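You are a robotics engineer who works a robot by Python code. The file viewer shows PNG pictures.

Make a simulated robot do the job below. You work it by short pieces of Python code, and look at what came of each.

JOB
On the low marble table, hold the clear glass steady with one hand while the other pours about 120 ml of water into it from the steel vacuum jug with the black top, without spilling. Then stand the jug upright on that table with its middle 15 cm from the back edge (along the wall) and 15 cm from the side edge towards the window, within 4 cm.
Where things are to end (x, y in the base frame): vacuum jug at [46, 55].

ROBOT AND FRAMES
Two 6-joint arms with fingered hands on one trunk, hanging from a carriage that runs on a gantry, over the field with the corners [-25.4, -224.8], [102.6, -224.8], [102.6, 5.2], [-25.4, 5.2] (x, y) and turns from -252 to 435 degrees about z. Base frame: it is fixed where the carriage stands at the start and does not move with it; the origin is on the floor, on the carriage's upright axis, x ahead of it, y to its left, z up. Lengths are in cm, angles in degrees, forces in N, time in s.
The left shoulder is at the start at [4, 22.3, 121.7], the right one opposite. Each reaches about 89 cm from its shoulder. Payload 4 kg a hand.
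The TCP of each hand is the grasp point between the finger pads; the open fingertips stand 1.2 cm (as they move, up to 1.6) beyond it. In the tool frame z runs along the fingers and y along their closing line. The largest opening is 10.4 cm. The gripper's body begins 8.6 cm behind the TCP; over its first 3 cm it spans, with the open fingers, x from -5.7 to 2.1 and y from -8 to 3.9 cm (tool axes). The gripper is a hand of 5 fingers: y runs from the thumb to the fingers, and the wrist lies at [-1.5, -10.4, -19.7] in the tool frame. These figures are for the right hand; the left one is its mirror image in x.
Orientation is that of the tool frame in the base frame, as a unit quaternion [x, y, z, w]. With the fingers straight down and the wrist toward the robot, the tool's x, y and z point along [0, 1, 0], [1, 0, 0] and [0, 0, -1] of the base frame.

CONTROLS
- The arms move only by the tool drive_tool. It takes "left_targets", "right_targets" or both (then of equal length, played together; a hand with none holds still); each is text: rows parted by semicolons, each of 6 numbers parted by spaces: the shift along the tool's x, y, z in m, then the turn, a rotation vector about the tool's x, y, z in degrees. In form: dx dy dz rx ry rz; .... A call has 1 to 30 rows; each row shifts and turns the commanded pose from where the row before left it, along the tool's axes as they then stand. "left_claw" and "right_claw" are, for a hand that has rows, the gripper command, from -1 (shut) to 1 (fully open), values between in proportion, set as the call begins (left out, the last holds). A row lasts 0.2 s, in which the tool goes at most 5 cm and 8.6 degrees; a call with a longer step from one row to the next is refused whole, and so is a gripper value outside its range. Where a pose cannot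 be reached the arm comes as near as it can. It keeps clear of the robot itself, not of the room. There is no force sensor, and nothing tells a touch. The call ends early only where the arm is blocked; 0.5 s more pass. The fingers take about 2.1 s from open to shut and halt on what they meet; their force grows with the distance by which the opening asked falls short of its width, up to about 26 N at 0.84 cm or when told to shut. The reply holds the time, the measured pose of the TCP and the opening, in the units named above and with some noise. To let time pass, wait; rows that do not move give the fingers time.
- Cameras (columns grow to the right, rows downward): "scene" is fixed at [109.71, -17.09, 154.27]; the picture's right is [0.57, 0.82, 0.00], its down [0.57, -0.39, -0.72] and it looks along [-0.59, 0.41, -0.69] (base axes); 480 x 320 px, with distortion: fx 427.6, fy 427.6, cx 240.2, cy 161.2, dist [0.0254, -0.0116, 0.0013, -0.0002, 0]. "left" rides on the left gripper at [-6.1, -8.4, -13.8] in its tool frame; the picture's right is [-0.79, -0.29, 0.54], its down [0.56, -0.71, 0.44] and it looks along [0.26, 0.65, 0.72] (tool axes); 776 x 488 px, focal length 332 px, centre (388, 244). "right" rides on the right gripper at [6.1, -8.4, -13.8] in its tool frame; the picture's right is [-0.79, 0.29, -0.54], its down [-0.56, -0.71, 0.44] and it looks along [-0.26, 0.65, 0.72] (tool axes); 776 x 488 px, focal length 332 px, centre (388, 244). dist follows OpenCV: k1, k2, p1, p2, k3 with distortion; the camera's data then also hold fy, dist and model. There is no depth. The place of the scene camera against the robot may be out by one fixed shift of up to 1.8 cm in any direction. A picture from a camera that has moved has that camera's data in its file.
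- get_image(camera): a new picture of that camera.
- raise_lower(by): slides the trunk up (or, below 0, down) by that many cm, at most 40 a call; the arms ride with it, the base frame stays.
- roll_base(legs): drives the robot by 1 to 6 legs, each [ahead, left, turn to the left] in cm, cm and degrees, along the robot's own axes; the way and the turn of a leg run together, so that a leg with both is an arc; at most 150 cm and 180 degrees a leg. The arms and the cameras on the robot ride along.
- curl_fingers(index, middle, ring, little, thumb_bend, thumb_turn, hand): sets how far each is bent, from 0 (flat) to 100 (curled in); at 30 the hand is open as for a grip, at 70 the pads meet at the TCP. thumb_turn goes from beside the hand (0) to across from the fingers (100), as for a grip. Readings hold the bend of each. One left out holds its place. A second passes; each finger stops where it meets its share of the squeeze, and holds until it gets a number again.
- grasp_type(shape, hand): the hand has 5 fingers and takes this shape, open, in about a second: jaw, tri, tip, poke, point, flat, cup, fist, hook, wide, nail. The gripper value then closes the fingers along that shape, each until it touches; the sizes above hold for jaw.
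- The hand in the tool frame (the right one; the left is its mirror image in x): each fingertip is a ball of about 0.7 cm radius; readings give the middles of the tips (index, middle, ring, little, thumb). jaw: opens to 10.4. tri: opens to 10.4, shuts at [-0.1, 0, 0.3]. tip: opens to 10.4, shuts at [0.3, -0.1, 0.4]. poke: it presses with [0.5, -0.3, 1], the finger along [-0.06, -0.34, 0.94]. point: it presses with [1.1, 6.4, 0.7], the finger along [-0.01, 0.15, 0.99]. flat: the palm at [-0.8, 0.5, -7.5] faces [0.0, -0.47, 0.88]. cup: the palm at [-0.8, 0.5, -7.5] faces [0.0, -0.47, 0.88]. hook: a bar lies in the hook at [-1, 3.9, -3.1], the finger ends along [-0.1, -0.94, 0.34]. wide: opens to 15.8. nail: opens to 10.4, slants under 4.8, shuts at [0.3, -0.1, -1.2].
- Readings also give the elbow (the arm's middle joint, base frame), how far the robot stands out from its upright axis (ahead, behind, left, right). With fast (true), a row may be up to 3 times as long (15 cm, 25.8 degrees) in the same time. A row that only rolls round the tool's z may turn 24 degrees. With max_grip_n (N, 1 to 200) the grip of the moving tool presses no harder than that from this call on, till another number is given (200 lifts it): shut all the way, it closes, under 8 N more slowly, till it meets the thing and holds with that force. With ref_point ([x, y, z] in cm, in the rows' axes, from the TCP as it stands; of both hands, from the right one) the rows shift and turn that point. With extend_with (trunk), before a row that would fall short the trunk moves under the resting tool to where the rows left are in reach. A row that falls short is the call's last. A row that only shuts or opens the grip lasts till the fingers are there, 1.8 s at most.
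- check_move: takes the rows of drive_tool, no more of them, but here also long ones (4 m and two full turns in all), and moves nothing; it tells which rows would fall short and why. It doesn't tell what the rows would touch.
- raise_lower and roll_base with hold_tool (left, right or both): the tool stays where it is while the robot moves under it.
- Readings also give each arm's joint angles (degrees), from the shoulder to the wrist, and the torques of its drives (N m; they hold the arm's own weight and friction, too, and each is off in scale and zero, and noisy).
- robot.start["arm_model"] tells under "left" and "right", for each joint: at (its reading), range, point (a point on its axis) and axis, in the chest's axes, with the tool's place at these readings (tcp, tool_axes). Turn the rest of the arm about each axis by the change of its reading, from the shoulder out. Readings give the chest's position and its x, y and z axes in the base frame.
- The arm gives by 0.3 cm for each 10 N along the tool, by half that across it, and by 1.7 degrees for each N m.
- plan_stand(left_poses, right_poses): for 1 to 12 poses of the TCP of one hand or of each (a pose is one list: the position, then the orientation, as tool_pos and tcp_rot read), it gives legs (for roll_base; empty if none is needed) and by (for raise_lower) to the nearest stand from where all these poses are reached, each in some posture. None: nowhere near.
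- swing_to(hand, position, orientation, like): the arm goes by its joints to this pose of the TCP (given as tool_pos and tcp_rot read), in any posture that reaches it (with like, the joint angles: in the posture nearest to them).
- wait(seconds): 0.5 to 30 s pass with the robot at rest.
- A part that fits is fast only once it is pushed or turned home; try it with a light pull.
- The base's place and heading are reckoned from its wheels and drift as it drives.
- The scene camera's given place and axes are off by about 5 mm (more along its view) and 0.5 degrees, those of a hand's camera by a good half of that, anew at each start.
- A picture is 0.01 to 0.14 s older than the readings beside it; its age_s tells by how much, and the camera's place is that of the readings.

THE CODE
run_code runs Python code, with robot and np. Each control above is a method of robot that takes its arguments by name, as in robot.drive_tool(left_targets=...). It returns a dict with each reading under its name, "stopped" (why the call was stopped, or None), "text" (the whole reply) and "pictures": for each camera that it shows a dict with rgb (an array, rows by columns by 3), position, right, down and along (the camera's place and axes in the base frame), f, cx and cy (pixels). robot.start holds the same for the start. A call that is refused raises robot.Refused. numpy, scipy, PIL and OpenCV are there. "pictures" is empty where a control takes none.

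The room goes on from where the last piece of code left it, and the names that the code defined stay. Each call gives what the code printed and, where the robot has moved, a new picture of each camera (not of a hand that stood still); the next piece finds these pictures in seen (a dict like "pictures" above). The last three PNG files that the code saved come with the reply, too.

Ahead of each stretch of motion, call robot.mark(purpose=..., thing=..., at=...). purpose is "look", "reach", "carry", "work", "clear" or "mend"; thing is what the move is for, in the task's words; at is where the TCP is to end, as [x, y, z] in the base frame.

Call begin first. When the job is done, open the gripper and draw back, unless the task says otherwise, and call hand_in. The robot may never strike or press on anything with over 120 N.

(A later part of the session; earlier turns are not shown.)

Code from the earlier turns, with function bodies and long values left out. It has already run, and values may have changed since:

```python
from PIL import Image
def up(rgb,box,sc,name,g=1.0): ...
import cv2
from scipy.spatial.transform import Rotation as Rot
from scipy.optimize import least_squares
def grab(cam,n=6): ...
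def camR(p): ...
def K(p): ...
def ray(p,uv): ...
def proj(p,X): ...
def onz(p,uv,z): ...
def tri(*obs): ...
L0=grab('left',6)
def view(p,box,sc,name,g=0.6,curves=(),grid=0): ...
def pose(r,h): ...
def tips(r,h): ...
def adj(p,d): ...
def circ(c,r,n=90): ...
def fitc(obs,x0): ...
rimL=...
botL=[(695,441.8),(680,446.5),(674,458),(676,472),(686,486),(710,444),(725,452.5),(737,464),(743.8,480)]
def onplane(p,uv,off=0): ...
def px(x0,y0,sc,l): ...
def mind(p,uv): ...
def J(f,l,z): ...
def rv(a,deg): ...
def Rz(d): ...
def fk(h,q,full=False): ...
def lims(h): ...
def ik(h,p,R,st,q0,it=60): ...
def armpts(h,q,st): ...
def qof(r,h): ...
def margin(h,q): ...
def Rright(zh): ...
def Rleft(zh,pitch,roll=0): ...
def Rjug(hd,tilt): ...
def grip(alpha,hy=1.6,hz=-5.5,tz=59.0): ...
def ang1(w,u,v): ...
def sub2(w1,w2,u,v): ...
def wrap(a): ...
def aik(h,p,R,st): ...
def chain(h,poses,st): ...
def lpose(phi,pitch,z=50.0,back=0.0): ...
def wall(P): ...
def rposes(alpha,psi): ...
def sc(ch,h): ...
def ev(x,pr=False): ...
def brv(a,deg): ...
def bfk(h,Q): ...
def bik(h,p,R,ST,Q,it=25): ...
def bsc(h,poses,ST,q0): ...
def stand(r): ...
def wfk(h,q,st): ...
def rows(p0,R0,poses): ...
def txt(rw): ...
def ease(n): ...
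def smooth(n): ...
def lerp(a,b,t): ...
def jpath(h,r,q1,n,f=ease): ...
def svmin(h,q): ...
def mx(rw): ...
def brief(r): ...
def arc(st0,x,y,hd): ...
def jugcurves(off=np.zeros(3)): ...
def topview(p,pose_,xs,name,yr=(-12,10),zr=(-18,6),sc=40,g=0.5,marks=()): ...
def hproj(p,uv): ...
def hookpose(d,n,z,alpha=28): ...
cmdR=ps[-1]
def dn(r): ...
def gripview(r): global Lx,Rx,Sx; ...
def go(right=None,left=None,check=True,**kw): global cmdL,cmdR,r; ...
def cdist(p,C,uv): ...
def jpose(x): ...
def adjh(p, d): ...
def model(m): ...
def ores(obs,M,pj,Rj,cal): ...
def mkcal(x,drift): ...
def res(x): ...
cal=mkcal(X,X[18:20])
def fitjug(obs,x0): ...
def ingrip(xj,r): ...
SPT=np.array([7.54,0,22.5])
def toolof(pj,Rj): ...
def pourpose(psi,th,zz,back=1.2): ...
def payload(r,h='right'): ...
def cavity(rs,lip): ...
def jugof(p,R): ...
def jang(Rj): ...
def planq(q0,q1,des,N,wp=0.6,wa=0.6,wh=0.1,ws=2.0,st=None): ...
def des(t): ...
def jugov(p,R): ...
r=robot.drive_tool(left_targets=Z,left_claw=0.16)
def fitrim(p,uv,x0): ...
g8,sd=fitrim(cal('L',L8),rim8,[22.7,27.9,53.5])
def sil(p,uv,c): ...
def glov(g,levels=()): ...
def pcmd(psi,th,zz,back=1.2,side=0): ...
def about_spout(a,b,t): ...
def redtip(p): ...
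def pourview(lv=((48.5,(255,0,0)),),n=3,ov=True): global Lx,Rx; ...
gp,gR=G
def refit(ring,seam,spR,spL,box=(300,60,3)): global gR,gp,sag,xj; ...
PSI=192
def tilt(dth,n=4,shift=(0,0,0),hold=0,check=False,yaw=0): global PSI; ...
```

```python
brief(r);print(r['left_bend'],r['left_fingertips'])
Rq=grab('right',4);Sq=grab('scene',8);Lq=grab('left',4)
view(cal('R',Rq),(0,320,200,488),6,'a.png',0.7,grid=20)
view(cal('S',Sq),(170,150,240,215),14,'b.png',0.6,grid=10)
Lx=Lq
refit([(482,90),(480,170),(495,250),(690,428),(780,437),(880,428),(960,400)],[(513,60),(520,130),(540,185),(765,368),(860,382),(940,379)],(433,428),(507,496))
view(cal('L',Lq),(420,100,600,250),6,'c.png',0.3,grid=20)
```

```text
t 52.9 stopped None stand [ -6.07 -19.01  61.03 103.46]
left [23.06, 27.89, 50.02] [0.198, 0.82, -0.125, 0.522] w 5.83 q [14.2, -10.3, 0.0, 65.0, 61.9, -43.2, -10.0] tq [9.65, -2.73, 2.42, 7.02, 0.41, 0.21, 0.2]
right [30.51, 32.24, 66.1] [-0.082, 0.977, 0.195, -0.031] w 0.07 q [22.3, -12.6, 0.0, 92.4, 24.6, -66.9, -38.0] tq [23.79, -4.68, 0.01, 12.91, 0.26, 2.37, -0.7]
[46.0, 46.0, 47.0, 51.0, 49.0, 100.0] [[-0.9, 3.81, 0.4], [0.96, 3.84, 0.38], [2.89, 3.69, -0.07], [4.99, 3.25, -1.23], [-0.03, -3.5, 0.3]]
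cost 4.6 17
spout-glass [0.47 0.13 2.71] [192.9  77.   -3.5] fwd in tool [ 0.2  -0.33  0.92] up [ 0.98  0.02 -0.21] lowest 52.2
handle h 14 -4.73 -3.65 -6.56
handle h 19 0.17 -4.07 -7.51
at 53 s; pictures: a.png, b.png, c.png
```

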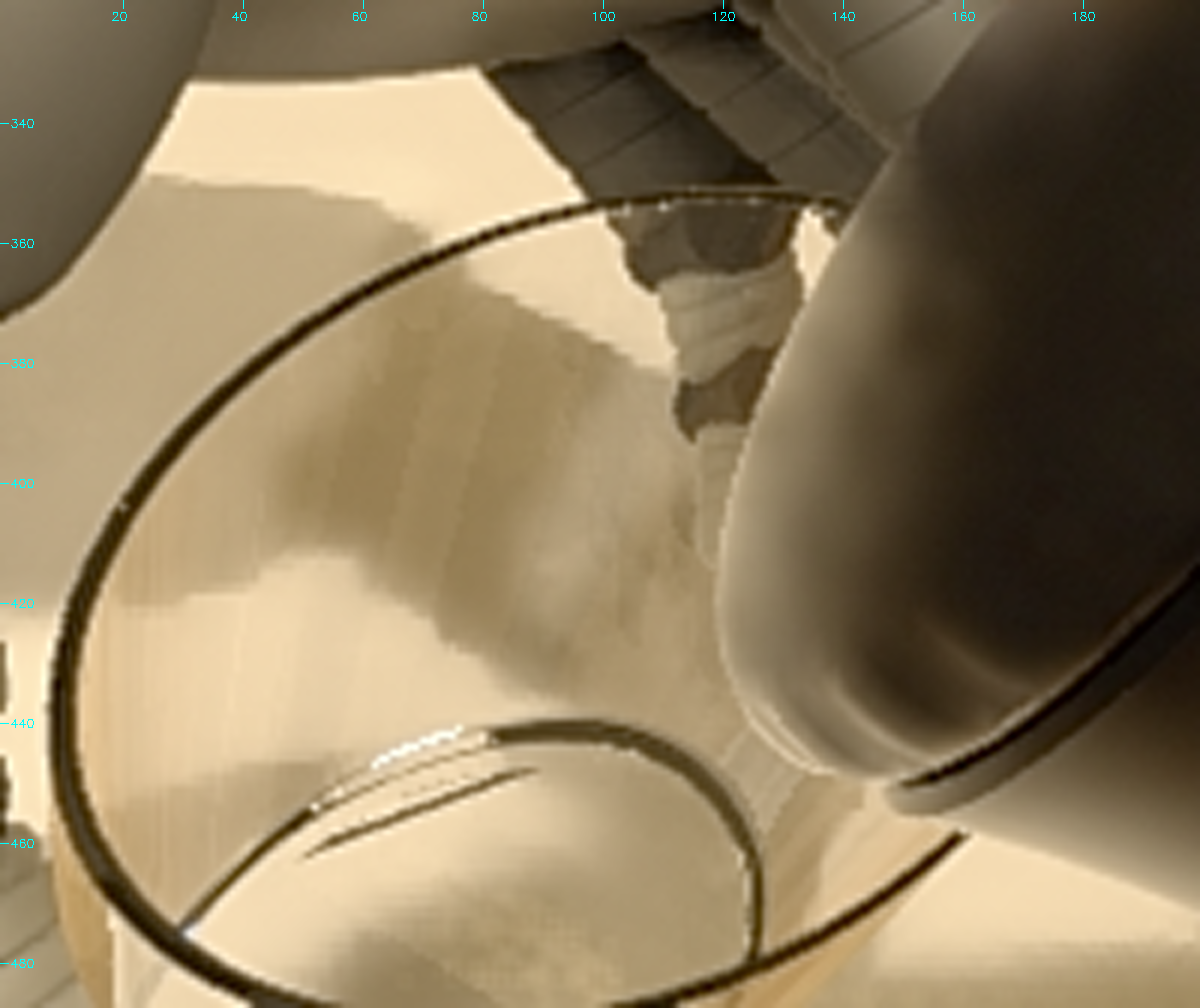

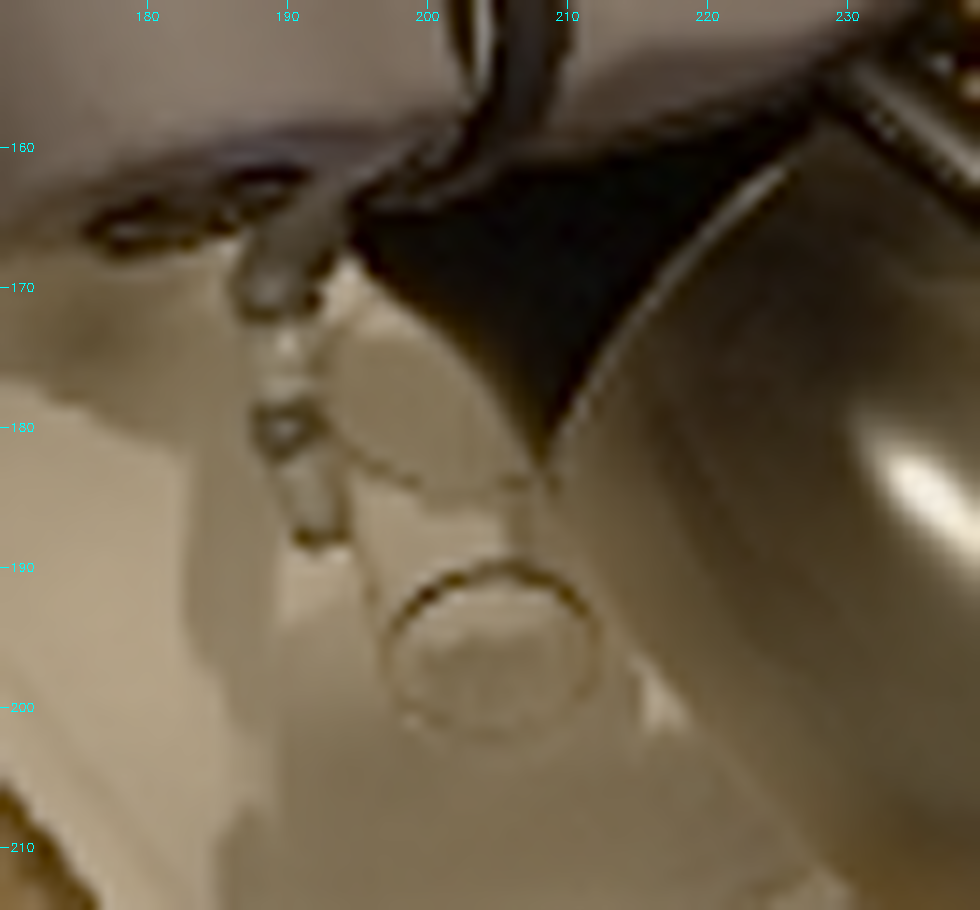

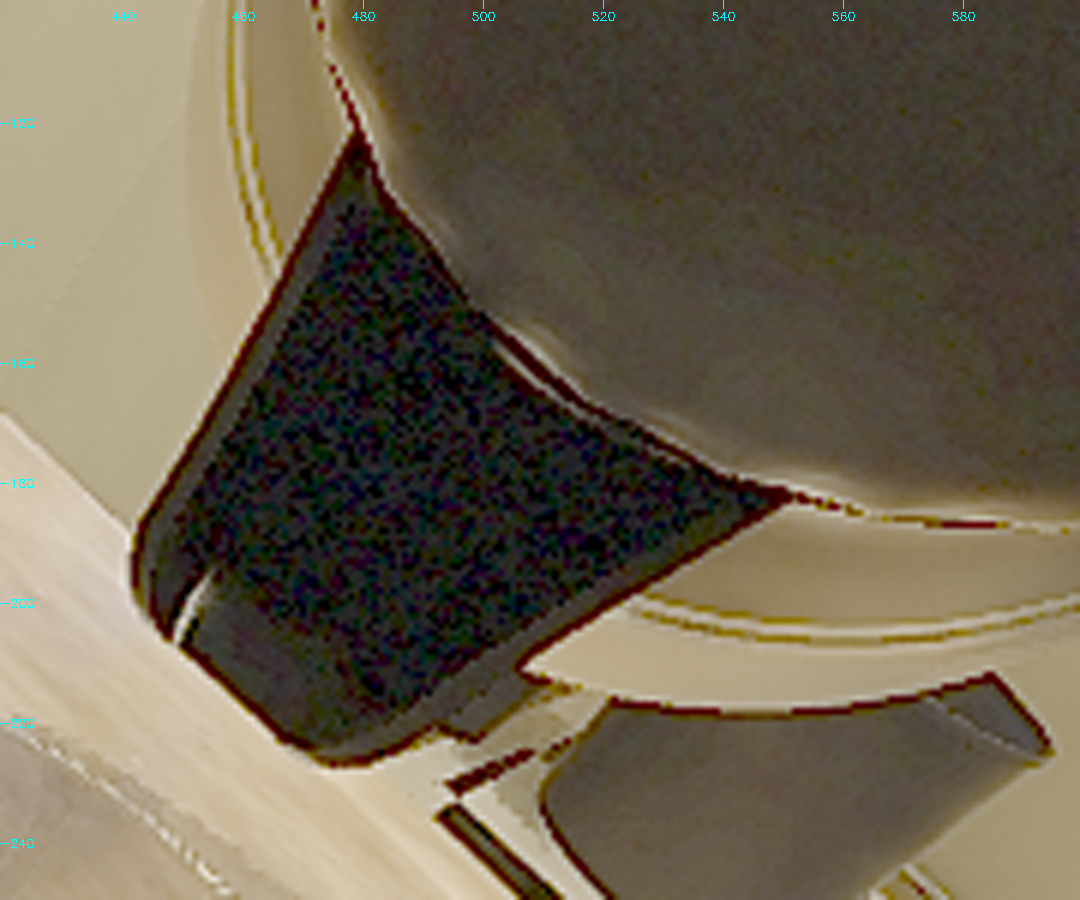

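```python
rimR=px(0,320,6,[(62,700),(90,560),(200,420),(350,300),(550,212),(720,190),(830,208),(100,860),(200,965),(700,985),(850,915),(955,840)])
flR=px(0,320,6,[(190,925),(300,820),(500,737),(600,728),(690,765),(745,850),(755,940)])
def fitlevel(p,rim,lev,g0):
    g,sd=fitrim(p,rim,g0)
    o=least_squares(lambda z:cdist(p,circ([g[0],g[1],z[0]],3.53-0.093*(g[2]-z[0]),120),np.array(lev)),[45.]);return g,sd,g[2]-o.x[0],np.std(o.fun)
print(fitlevel(cal('R',Rq),rimR,flR,g8))
print(fitlevel(cal('L',L0),rimL,botL,g8))
tilt(2.0,4,shift=(0.7,0.15,-0.1),yaw=1);pourview(ov=False)
```

```text
(array([22.39, 27.95, 53.05]), np.float64(0.5760189772721628), np.float64(9.91403200845825), np.float64(1.6380034250842122))
(array([22.71, 27.86, 53.3 ]), np.float64(0.26115157933461747), np.float64(9.882189048488229), np.float64(0.6103109172636176))
t 54.2 red (np.float64(267.9), np.float64(176.4), 1429) bend [100.0, 100.0, 100.0, 95.0, 78.0, 12.0] jug [193.9  79.1  -3.5] q [22.8, -12.5, 0.0, 92.0, 24.5, -67.0, -39.9]
at 54 s; pictures: scene, right, a.png
```

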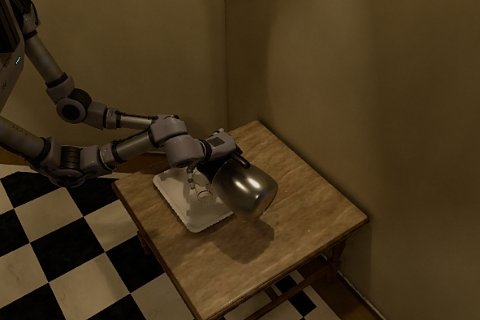

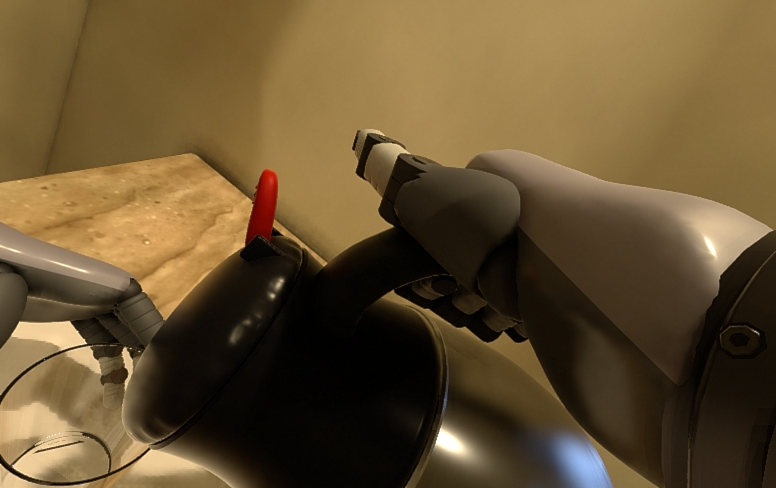

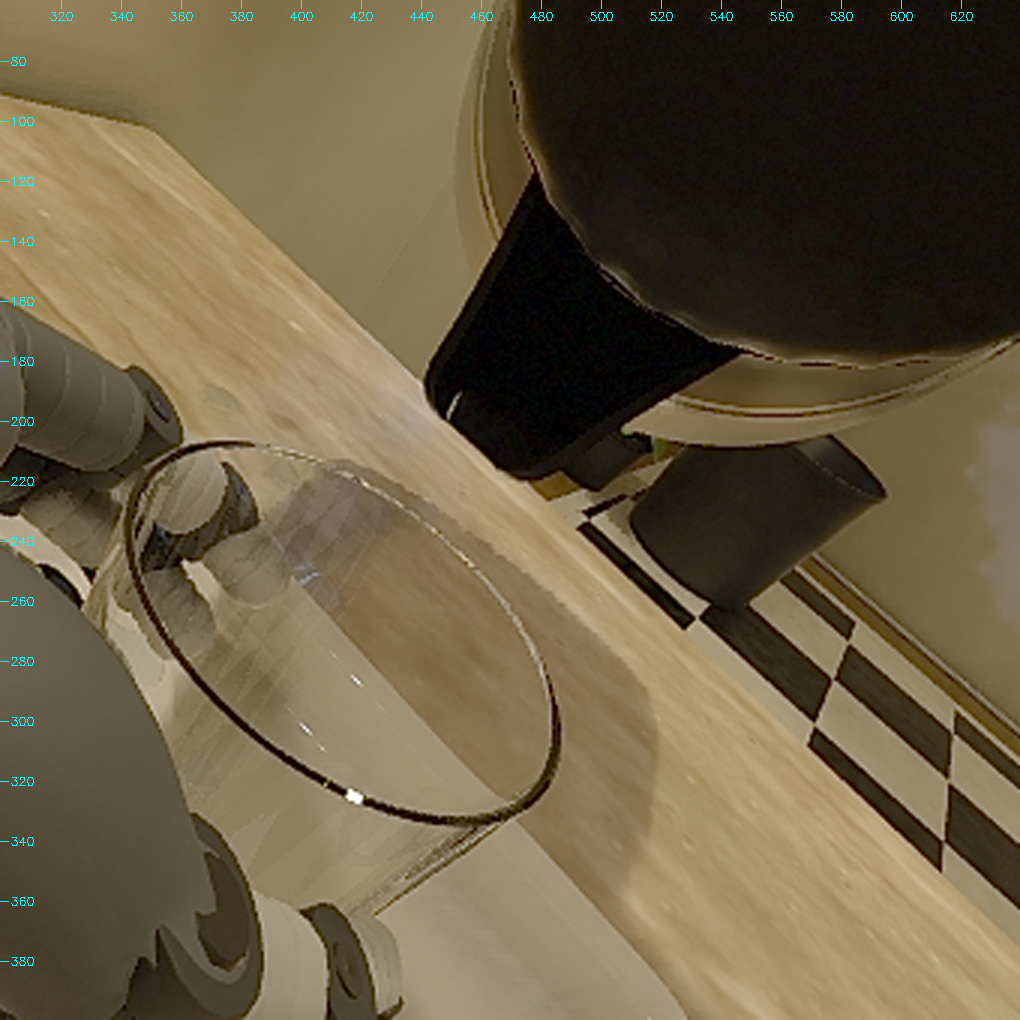

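```python
tilt(2.0,4,shift=(0.05,0,-0.1),yaw=1);pourview(ov=False)
```

```text
t 55.6 red (np.float64(268.9), np.float64(174.6), 1424) bend [100.0, 100.0, 100.0, 95.0, 78.0, 12.0] jug [194.6  80.2  -3.4] q [22.6, -13.0, 0.0, 92.5, 23.9, -67.2, -41.0]
at 56 s; pictures: scene, a.png
```

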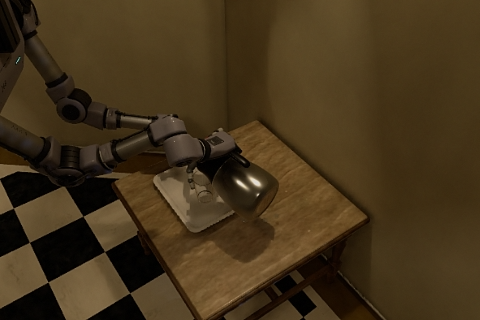

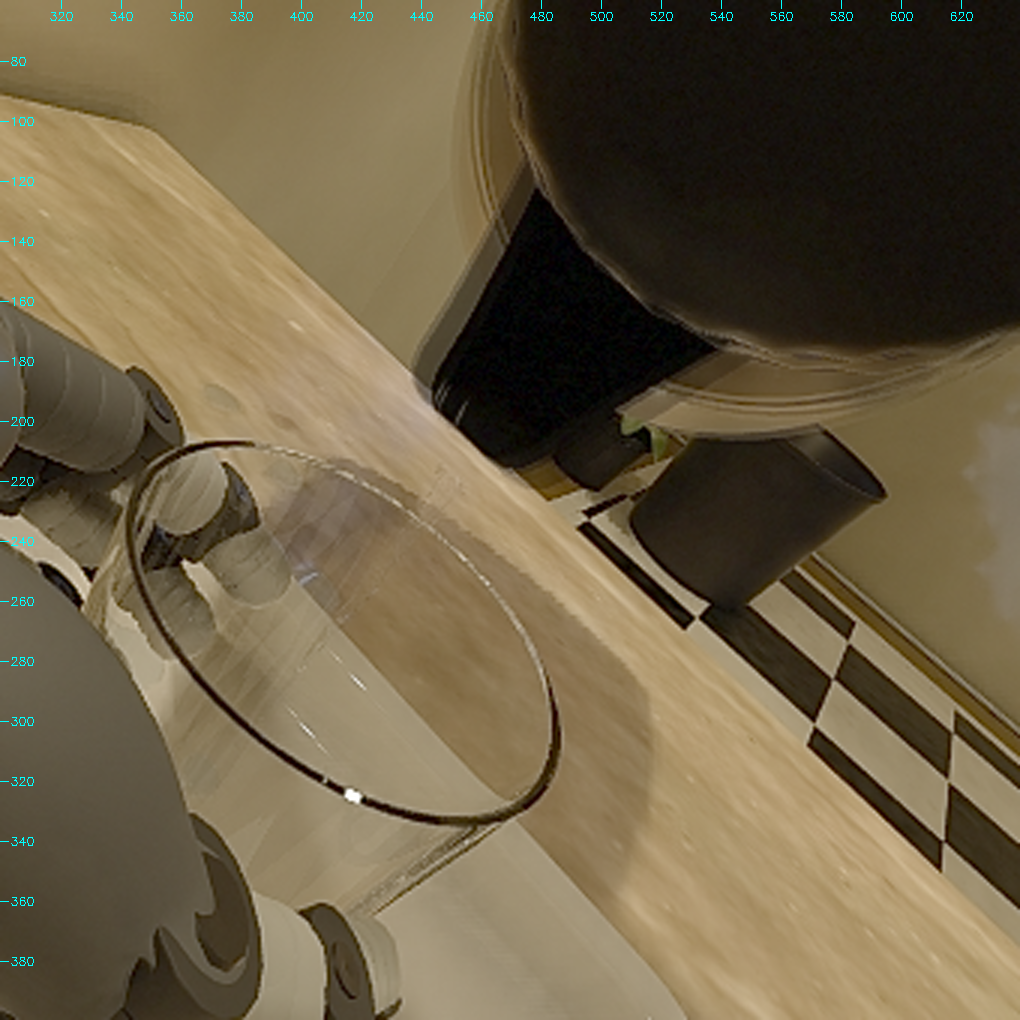

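```python
a=robot.get_image(camera='left');print({k:v for k,v in a.items() if k!='pictures'})
Lq=a['pictures']['left'];Rq=grab('right',1)
view(cal('L',Lq),(320,130,560,400),4,'a.png',0.6,grid=20)
view(cal('R',Rq),(0,320,200,488),5,'b.png',0.7,grid=20);print(redtip(Rq))
```

```text
{'stopped': None, 'text': 'taken', 'taken': ''}
(np.float64(269.6), np.float64(174.6), 1421)
at 60 s; pictures: a.png, b.png
```

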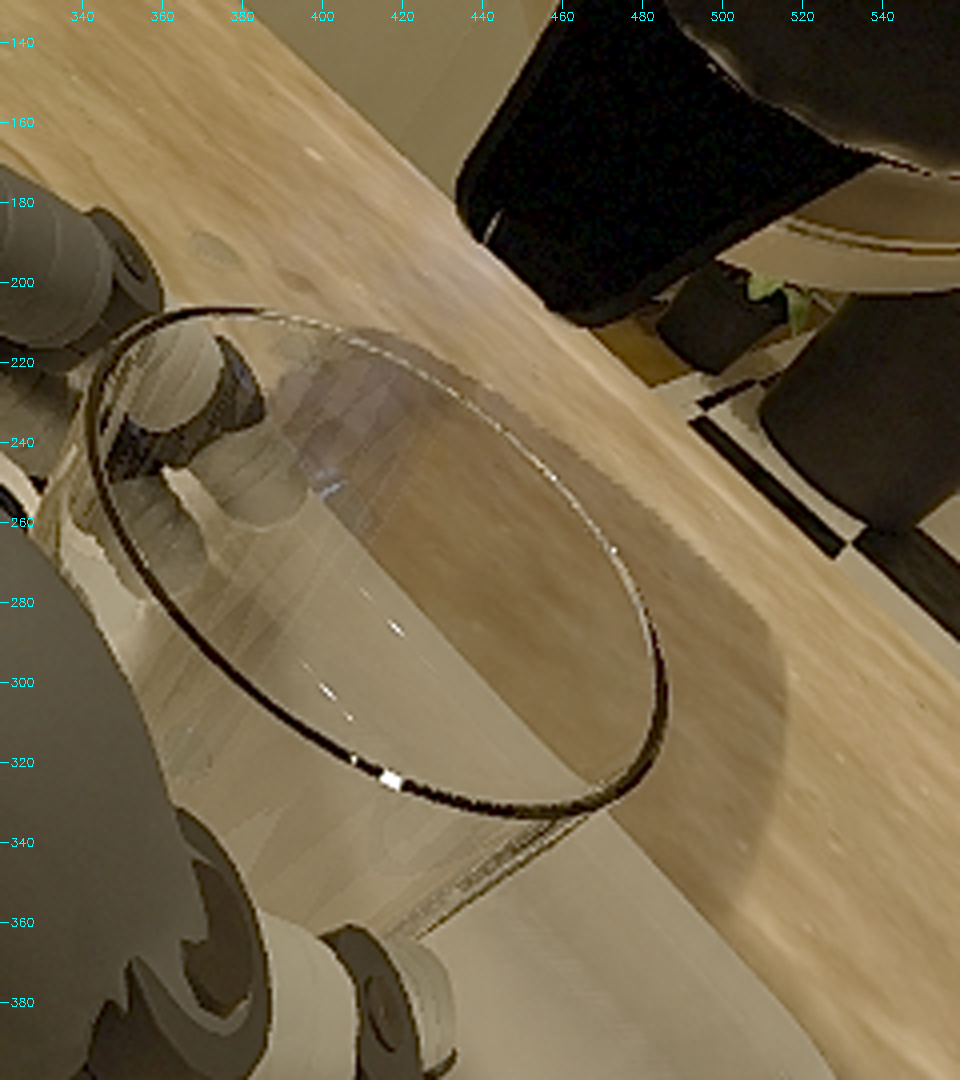

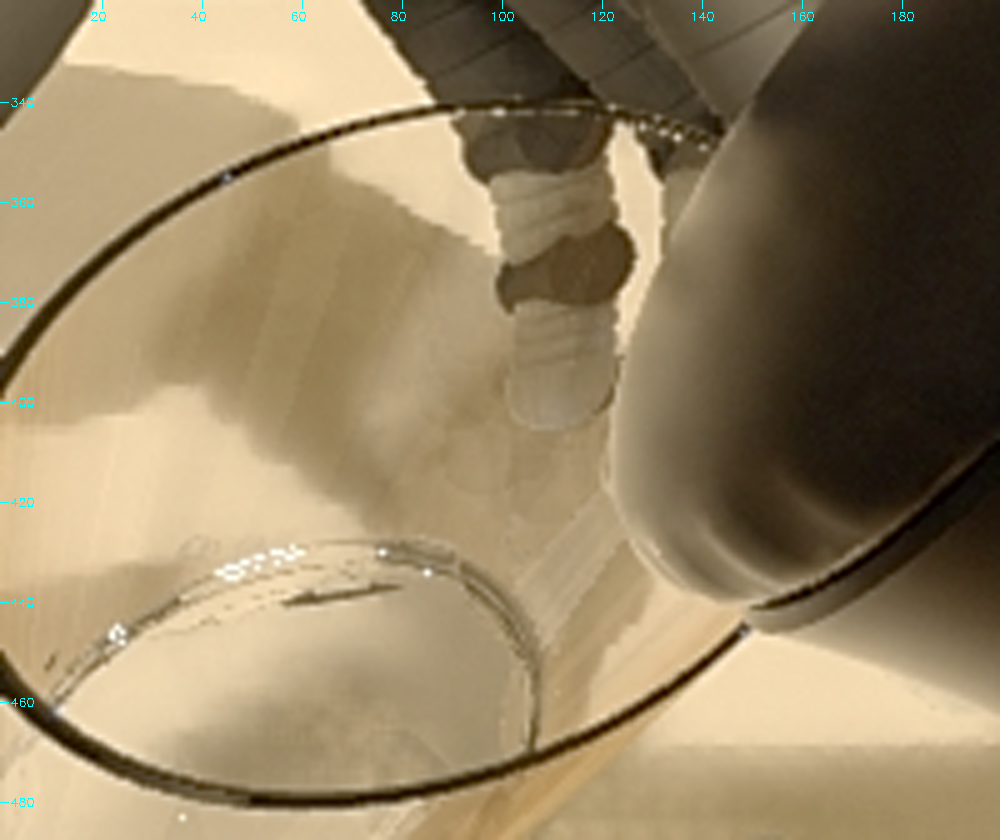

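```python
Lbase=Lq
tilt(1.2,4,shift=(-0.1,-0.35,-0.25))
fr=[robot.get_image(camera='left')['pictures']['left'] for i in range(3)]
t0=r['t'];r=robot.wait(seconds=1.5);print(t0,r['t'],np.round(jang(jugof(*pose(r,'right'))[1]),1))
Lq=grab('left',1);Rq=grab('right',1);print(redtip(Rq))
def strip(ps,box,sc,name,g=0.6):
    x0,y0,x1,y1=box;im=np.hstack([np.clip(255*(p['rgb'][y0:y1,x0:x1]/255.)**g,0,255).astype(np.uint8) for p in ps])
    Image.fromarray(cv2.resize(im,None,fx=sc,fy=sc,interpolation=cv2.INTER_CUBIC)).save(name)
strip([fr[0],fr[2],Lq],(330,160,500,390),3,'a.png')
view(cal('R',Rq),(0,320,200,488),5,'b.png',0.7,grid=20)
```

```text
63.8 65.4 [194.6  80.2  -3.4]
(np.float64(274.2), np.float64(171.3), 1417)
at 66 s; pictures: scene, a.png, b.png
```

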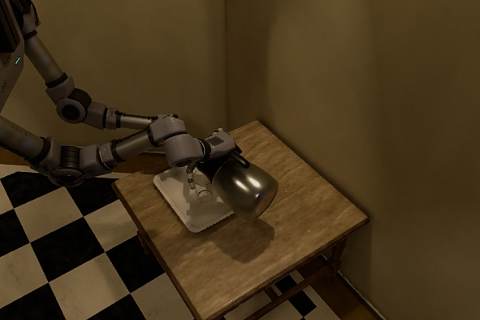

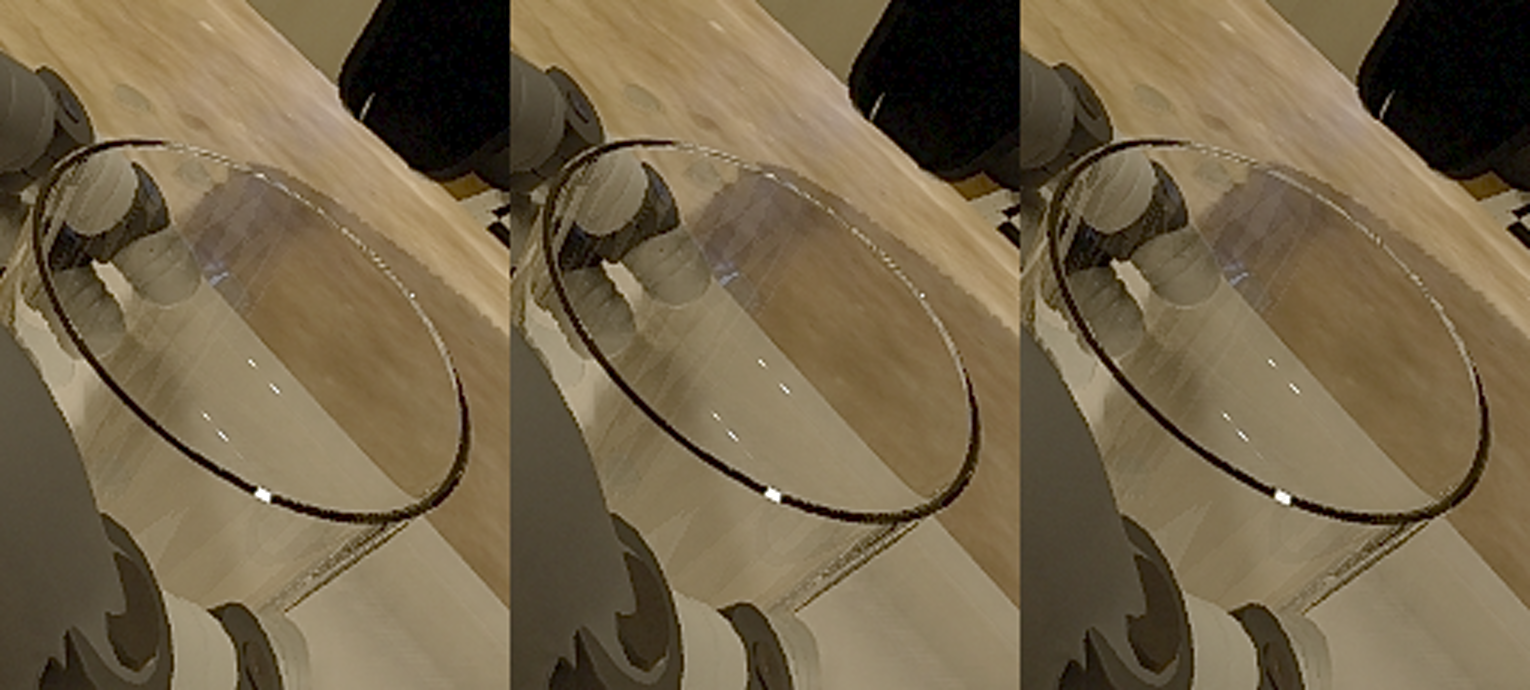

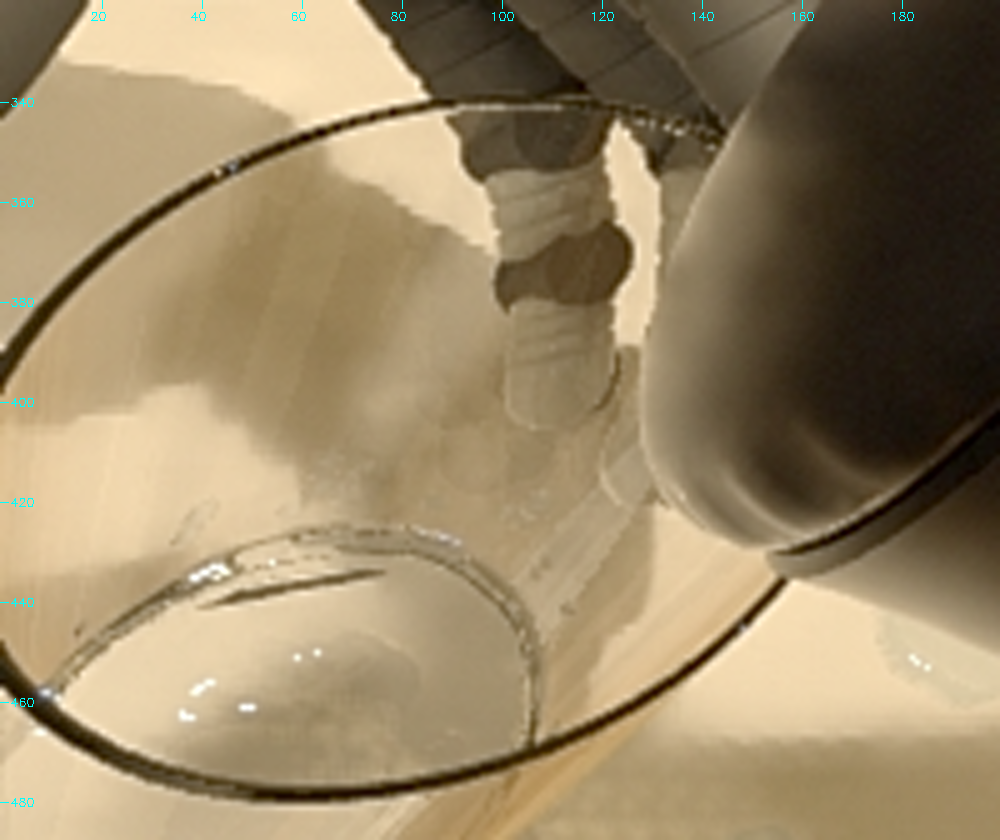

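```python
print(r['text'])
p,R=pose(r,'right');print('cmd-meas',cmdR[0]-p,np.degrees(Rot.from_matrix(cmdR[1]@R.T).as_rotvec()))
def tiltposes(base,dth,n=4,shift=(0,0,0),yaw=0):
    sp=gR.T@(SPT-gp);s0=base[0]+base[1]@sp;ax=Rz(PSI)@[0,1,0];ps=[]
    for t in ease(n):
        R=Rz(yaw*t)@rv(ax,dth*t)@base[1];ps.append((s0+np.array(shift)*t-R@sp,R))
    return ps
print(robot.check_move(right_targets=txt(rows(p,R,tiltposes((p,R),5,5))))['text'])
print('cams',Lq['position'],Rq['position'],armpts('right',qof(r,'right'),stand(r)).round(1),armpts('left',qof(r,'left'),stand(r)).round(1))
```

```text
t: 65.4
left_tool_pos: [23.07, 27.89, 50.01]
left_tcp_rot: [0.198, 0.82, -0.125, 0.521]
left_gripper_width: 5.87
left_shape: jaw
left_bend: [46.0, 46.0, 48.0, 51.0, 49.0, 99.0]
left_fingertips: [[-0.9, 3.81, 0.4], [0.96, 3.84, 0.38], [2.87, 3.62, 0.04], [4.99, 3.25, -1.23], [-0.03, -3.5, 0.3]]
left_joint angles: [14.2, -10.3, 0.0, 65.0, 62.0, -43.2, -10.1]
left_joint torques: [9.69, -3.03, 1.97, 7.2, 0.35, 0.3, 0.28]
left_elbow: [-12.71, 2.22, 71.46]
right_tool_pos: [30.66, 32.68, 66.42]
right_tcp_rot: [-0.1, 0.975, 0.198, -0.007]
right_gripper_width: 0.06
right_shape: hook
right_bend: [100.0, 100.0, 100.0, 95.0, 76.0, 12.0]
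right_fingertips: [[0.57, -0.78, -5.92], [-0.95, -0.31, -6.26], [-2.63, -0.21, -6.26], [-4.32, 0.1, -6.19], [5.18, 4.78, -4.19]]
right_joint angles: [22.6, -12.9, 0.0, 92.5, 24.0, -67.2, -41.0]
right_joint torques: [23.38, -4.57, -0.01, 12.26, 0.12, 2.32, -0.86]
right_elbow: [16.16, -8.72, 73.61]
trunk travel left (down, up): [-21.0, 59.0]
robot x, y, heading: [-6.16, -19.05, 61.1]
stands out: [67.4, 9.4, 28.8, 28.9]
chest position: [-6.07, -19.0, 103.46]
chest axes: [[0.4844, 0.8749, -0.001], [-0.8749, 0.4844, 0.0002], [0.0007, 0.0008, 1.0]]
cmd-meas [-0.59 -0.43 -0.15] [ 0.85 -2.16  0.48]
every row is in reach
right fingertips at the last pose, as now bent (base frame): [[29.2, 29.1, 72.0], [30.6, 29.7, 72.7], [32.2, 30.2, 72.9], [33.8, 30.8, 73.2], [23.5, 33.9, 72.0]]
cams [10.42 24.98 61.22] [27.03 18.3  75.66] [[  9.2 -22.9 103.5]
 [ 15.4 -26.3 103.5]
 [ 16.3  -8.9  73.7]
 [ 20.7   0.4  75.2]
 [ 35.2  15.8  80.6]
 [ 34.4  20.5  77.9]] [[-17.5  -8.1 103.5]
 [-23.6  -4.7 103.5]
 [-12.8   2.2  71.4]
 [ -7.3   9.5  66.7]
 [  1.9  26.9  57. ]
 [  6.9  28.1  55.2]]
at 66 s; pictures: scene
```

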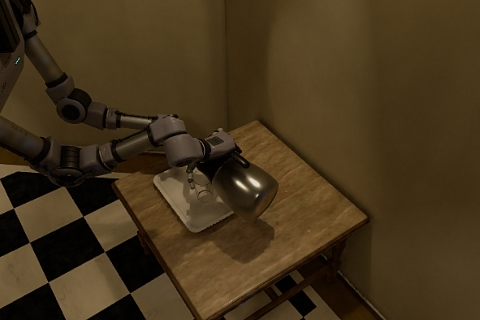

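```python
cmdR=pose(r,'right')
tilt(1.0,4,shift=(-0.1,-0.3,-0.15));print(r['stopped']);print('\n'.join(l for l in r['text'].split('\n') if not l.startswith('left_')))
print(np.round(jang(jugof(*pose(r,'right'))[1]),1))
fr=[robot.get_image(camera='left')['pictures']['left'] for i in range(2)]
Rq=grab('right',1);print(redtip(Rq));Sq=grab('scene',3)
strip(fr,(330,160,500,390),3,'a.png')
view(cal('R',Rq),(0,320,200,488),5,'b.png',0.7,grid=20)
view(cal('S',Sq),(130,100,290,230),7,'c.png',0.45,grid=10)
```

```text
None
t: 67.0
right_tool_pos: [30.69, 32.65, 66.42]
right_tcp_rot: [-0.099, 0.975, 0.198, -0.006]
right_gripper_width: 0.06
right_shape: hook
right_bend: [100.0, 100.0, 100.0, 95.0, 76.0, 12.0]
right_fingertips: [[0.57, -0.78, -5.92], [-0.95, -0.31, -6.26], [-2.63, -0.21, -6.26], [-4.32, 0.1, -6.19], [5.18, 4.78, -4.19]]
right_joint angles: [22.6, -12.9, 0.0, 92.5, 23.9, -67.2, -41.0]
right_joint torques: [23.14, -5.07, -0.8, 12.11, 0.1, 2.42, -0.79]
right_elbow: [16.16, -8.72, 73.61]
right joints allow a turn about the tool's z of: [0.0, -140.0]
trunk travel left (down, up): [-21.0, 59.0]
robot x, y, heading: [-6.16, -19.05, 61.1]
stands out: [67.4, 9.4, 28.8, 28.9]
chest position: [-6.06, -19.01, 103.46]
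chest axes: [[0.4844, 0.8749, -0.0011], [-0.8749, 0.4844, 0.0001], [0.0006, 0.0009, 1.0]]
[194.5  80.3  -3.4]
(np.float64(274.7), np.float64(170.7), 1412)
at 67 s; pictures: scene, a.png, b.png, c.png
```

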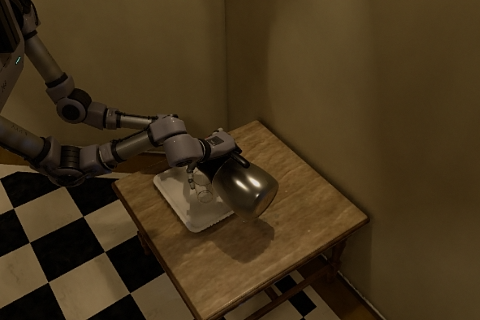

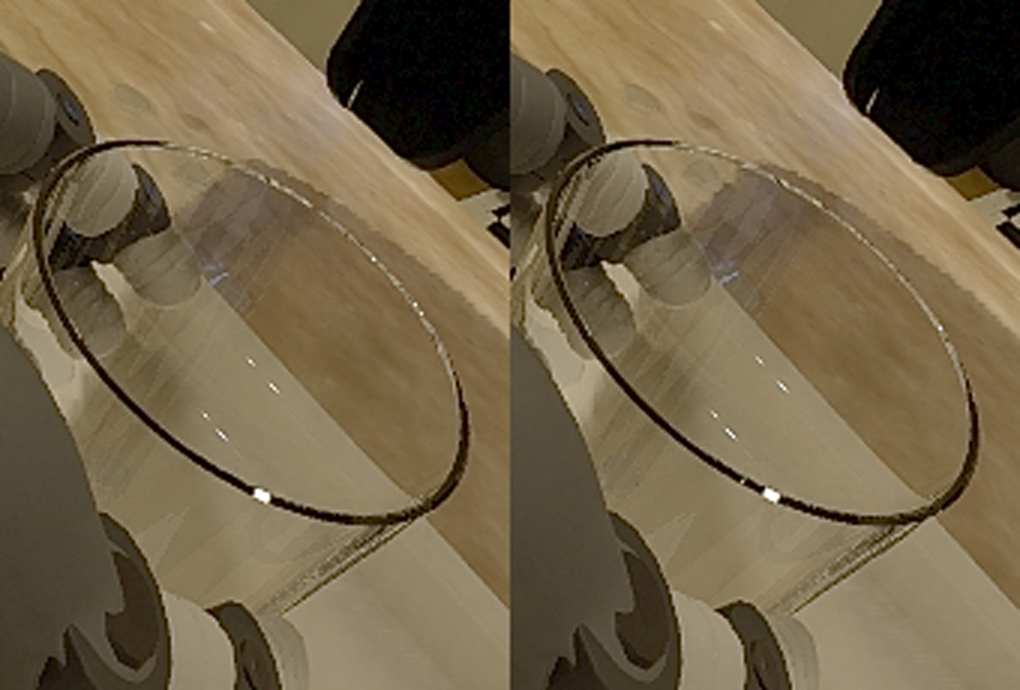

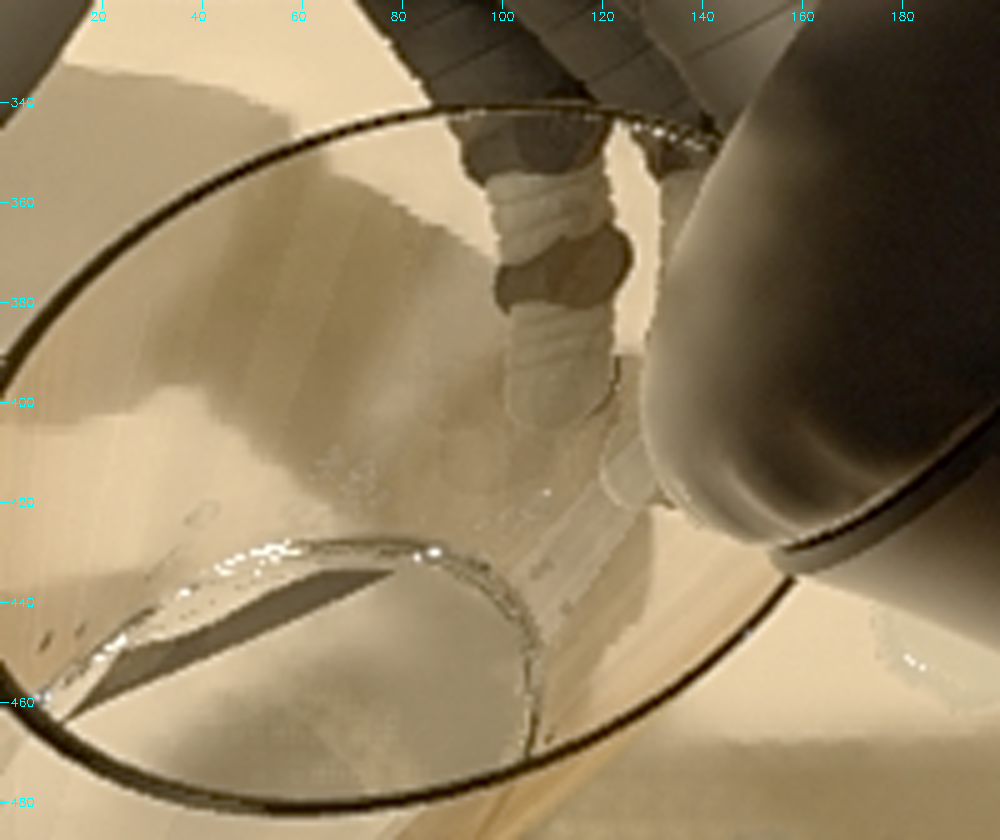

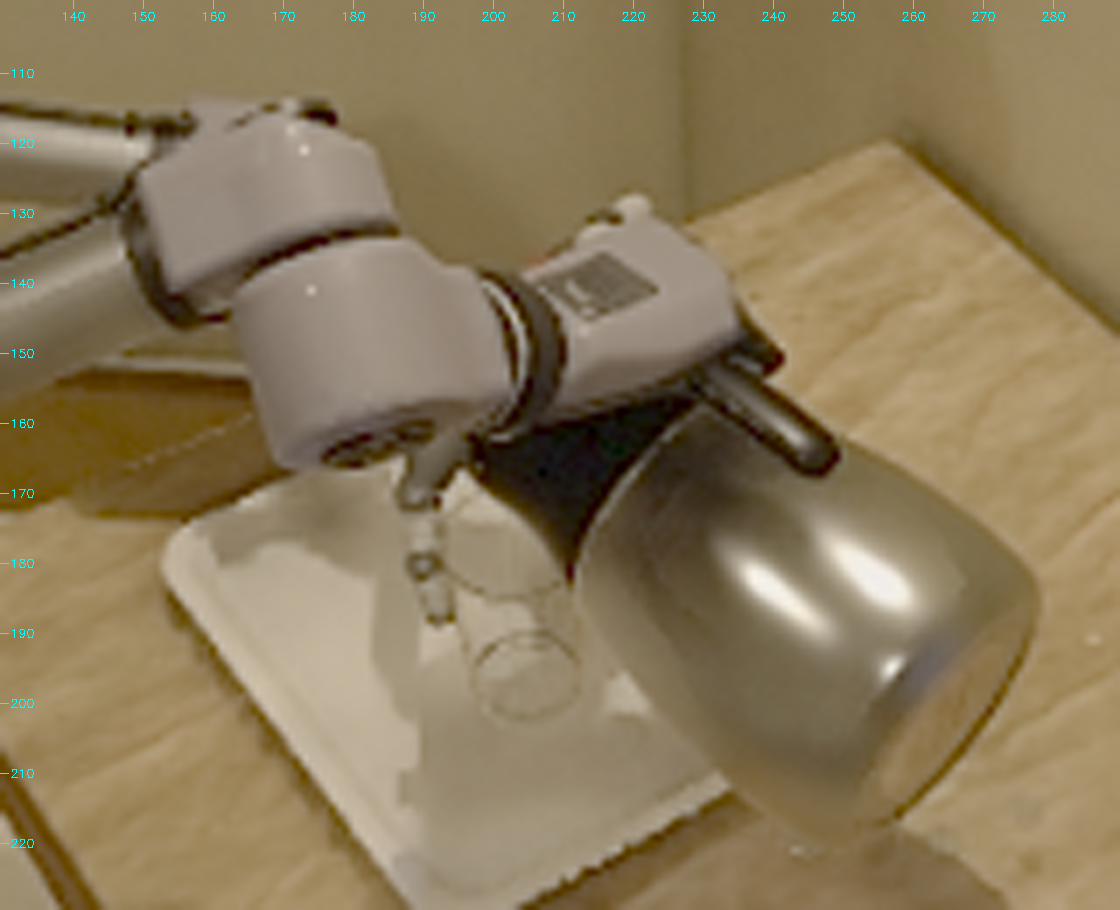

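```python
st=stand(r);cmdR=pose(r,'right');qn=qof(r,'right')
def camclear(q):
    a,B,pts,axs=fk('right',q,True);c=a+B@[6.1,-8.4,-13.8];d=c-pts[3];u=axs[3]*np.sign(axs[3]@(pts[4]-pts[3]));al=d@u
    return np.linalg.norm(d-al*u).round(2),round(al-(pts[4]-pts[3])@u,1)
print(qn,camclear(qn))
for q6,q7 in[(-66.9,-38),(-67,-39.9),(-67.2,-43),(-60,-41),(-112.5,3.2),(-64,-15)]: print(q6,q7,camclear(np.r_[qn[:4],q6,q7]))
for dst in[(0,0,0,0),(0,0,0,4),(0,0,0,-4)]:
  for yaw in(0,-6,-10,-14):
    out=[]
    for dth in(0,4,7):
        q,e=ik('right',*tiltposes(cmdR,dth,3,yaw=yaw)[-1],tuple(np.add(st,dst)),qn);out.append(f'{q.round(0)} e{e:.1f} c{camclear(q)[0]}')
    print(dst[3],yaw,*out)
for yaw,dth in[(0,3),(0,8),(-8,4),(-12,7)]:
    print(yaw,dth,robot.check_move(right_targets=txt(rows(*cmdR,tiltposes(cmdR,dth,6,yaw=yaw))))['text'].split('\n')[0])
```

```text
[ 22.6 -12.9  92.5  23.9 -67.2 -41. ] (np.float64(8.18), np.float64(-3.6))
-66.9 -38 (np.float64(8.04), np.float64(-3.4))
-67 -39.9 (np.float64(8.13), np.float64(-3.5))
-67.2 -43 (np.float64(8.29), np.float64(-3.8))
-60 -41 (np.float64(8.56), np.float64(-2.6))
-112.5 3.2 (np.float64(5.13), np.float64(-3.7))
-64 -15 (np.float64(7.05), np.float64(-0.8))
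0 0 [ 23. -13.  92.  24. -67. -41.] e0.0 c8.19 [ 21. -16.  95.  20. -66. -44.] e0.0 c8.4 [ 20. -18.  96.  17. -66. -47.] e0.0 c8.6
0 -6 [ 20. -15.  95.  17. -64. -37.] e0.0 c8.12 [ 19. -18.  97.  13. -63. -40.] e0.0 c8.34 [ 18. -20.  98.  10. -63. -43.] e0.0 c8.55
0 -10 [ 19. -17.  96.  13. -62. -34.] e0.0 c8.05 [ 18. -20.  98.   9. -61. -37.] e0.0 c8.28 [ 17. -22.  99.   6. -60. -40.] e0.0 c8.5
0 -14 [ 17. -18.  97.   8. -61. -31.] e0.0 c7.96 [ 16. -22.  98.   4. -59. -35.] e0.0 c8.2 [ 15. -23.  99.   1. -58. -37.] e1.1 c8.41
4 0 [ 21. -12.  87.  26. -61. -44.] e0.0 c8.7 [ 19. -14.  90.  22. -61. -47.] e0.0 c8.91 [ 18. -16.  92.  20. -60. -49.] e0.0 c9.1
4 -6 [ 19. -14.  90.  20. -58. -39.] e0.0 c8.53 [ 17. -17.  92.  16. -57. -42.] e0.0 c8.76 [ 16. -19.  93.  13. -57. -45.] e0.0 c8.95
4 -10 [ 17. -15.  91.  15. -56. -36.] e0.0 c8.4 [ 16. -18.  93.  11. -55. -39.] e0.0 c8.62 [ 15. -21.  94.   8. -54. -42.] e0.0 c8.82
4 -14 [ 16. -17.  92.  11. -54. -33.] e0.0 c8.23 [ 14. -20.  94.   6. -53. -36.] e0.0 c8.46 [ 14. -22.  94.   3. -52. -38.] e0.0 c8.65
-4 0 [ 25. -14.  96.  22. -73. -38.] e0.0 c7.68 [ 23. -17.  99.  18. -72. -42.] e0.0 c7.88 [ 22. -19. 100.  15. -72. -44.] e0.0 c8.07
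-4 -6 [ 23. -16.  99.  15. -70. -34.] e0.0 c7.68 [ 21. -19. 100.  11. -69. -38.] e0.0 c7.9 [ 20. -22. 102.   8. -69. -41.] e0.0 c8.1
-4 -10 [ 21. -18. 100.  11. -68. -32.] e0.0 c7.66 [ 20. -21. 101.   6. -67. -36.] e0.0 c7.9 [ 19. -23. 102.   3. -66. -39.] e0.9 c8.11
-4 -14 [ 20. -20. 101.   6. -67. -30.] e0.0 c7.64 [ 19. -23. 102.   2. -65. -34.] e0.3 c7.89 [ 18. -23. 103.  -2. -64. -37.] e2.8 c8.1
0 3 every row is in reach
0 8 right hand would fall short: row 2, 3, 4, 5 (row 2: the arm would meet the robot's body; short by 0.3 cm and 1.0 degrees; another posture of the arm reaches the last pose; with extend_with the robot looks for a place from which the rows are in reach)
-8 4 every row is in reach
-12 7 right hand would fall short: row 2, 3, 4, 5 (row 2: the arm would meet the robot's body; short by 0.4 cm and 2.0 degrees; another posture of the arm reaches the last pose; with extend_with the robot looks for a place from which the rows are in reach)
at 67 s; pictures: scene
```

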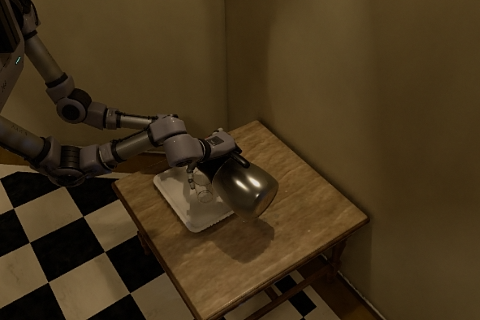

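```python
Lx=grab('left',4);Rx=grab('right',2);print(redtip(Rx))
view(cal('L',Lx),(300,60,640,400),3,'a.png',0.5,glov(g8)+jugov(*pose(r,'right'))[2:],grid=20)
for yaw,dth in[(8,0),(12,2),(14,5),(18,7)]:
    q,e=ik('right',*tiltposes(cmdR,dth,3,yaw=yaw)[-1],st,qn)
    print(yaw,dth,q.round(1),round(svmin('right',q),1),robot.check_move(right_targets=txt(rows(*cmdR,tiltposes(cmdR,dth,4,yaw=yaw))))['text'].split('\n')[0])
```

```text
(np.float64(274.6), np.float64(170.7), 1412)
8 0 [ 26.2 -10.7  88.   31.5 -70.6 -46.8] 9.8 every row is in reach
12 2 [ 26.9 -10.8  87.4  33.3 -72.3 -50.9] 9.8 every row is in reach
14 5 [ 26.2 -11.8  89.   32.6 -73.  -54.2] 9.9 every row is in reach
18 7 [ 26.7 -11.8  88.7  34.6 -74.8 -58.2] 9.9 every row is in reach
at 67 s; pictures: scene, a.png
```

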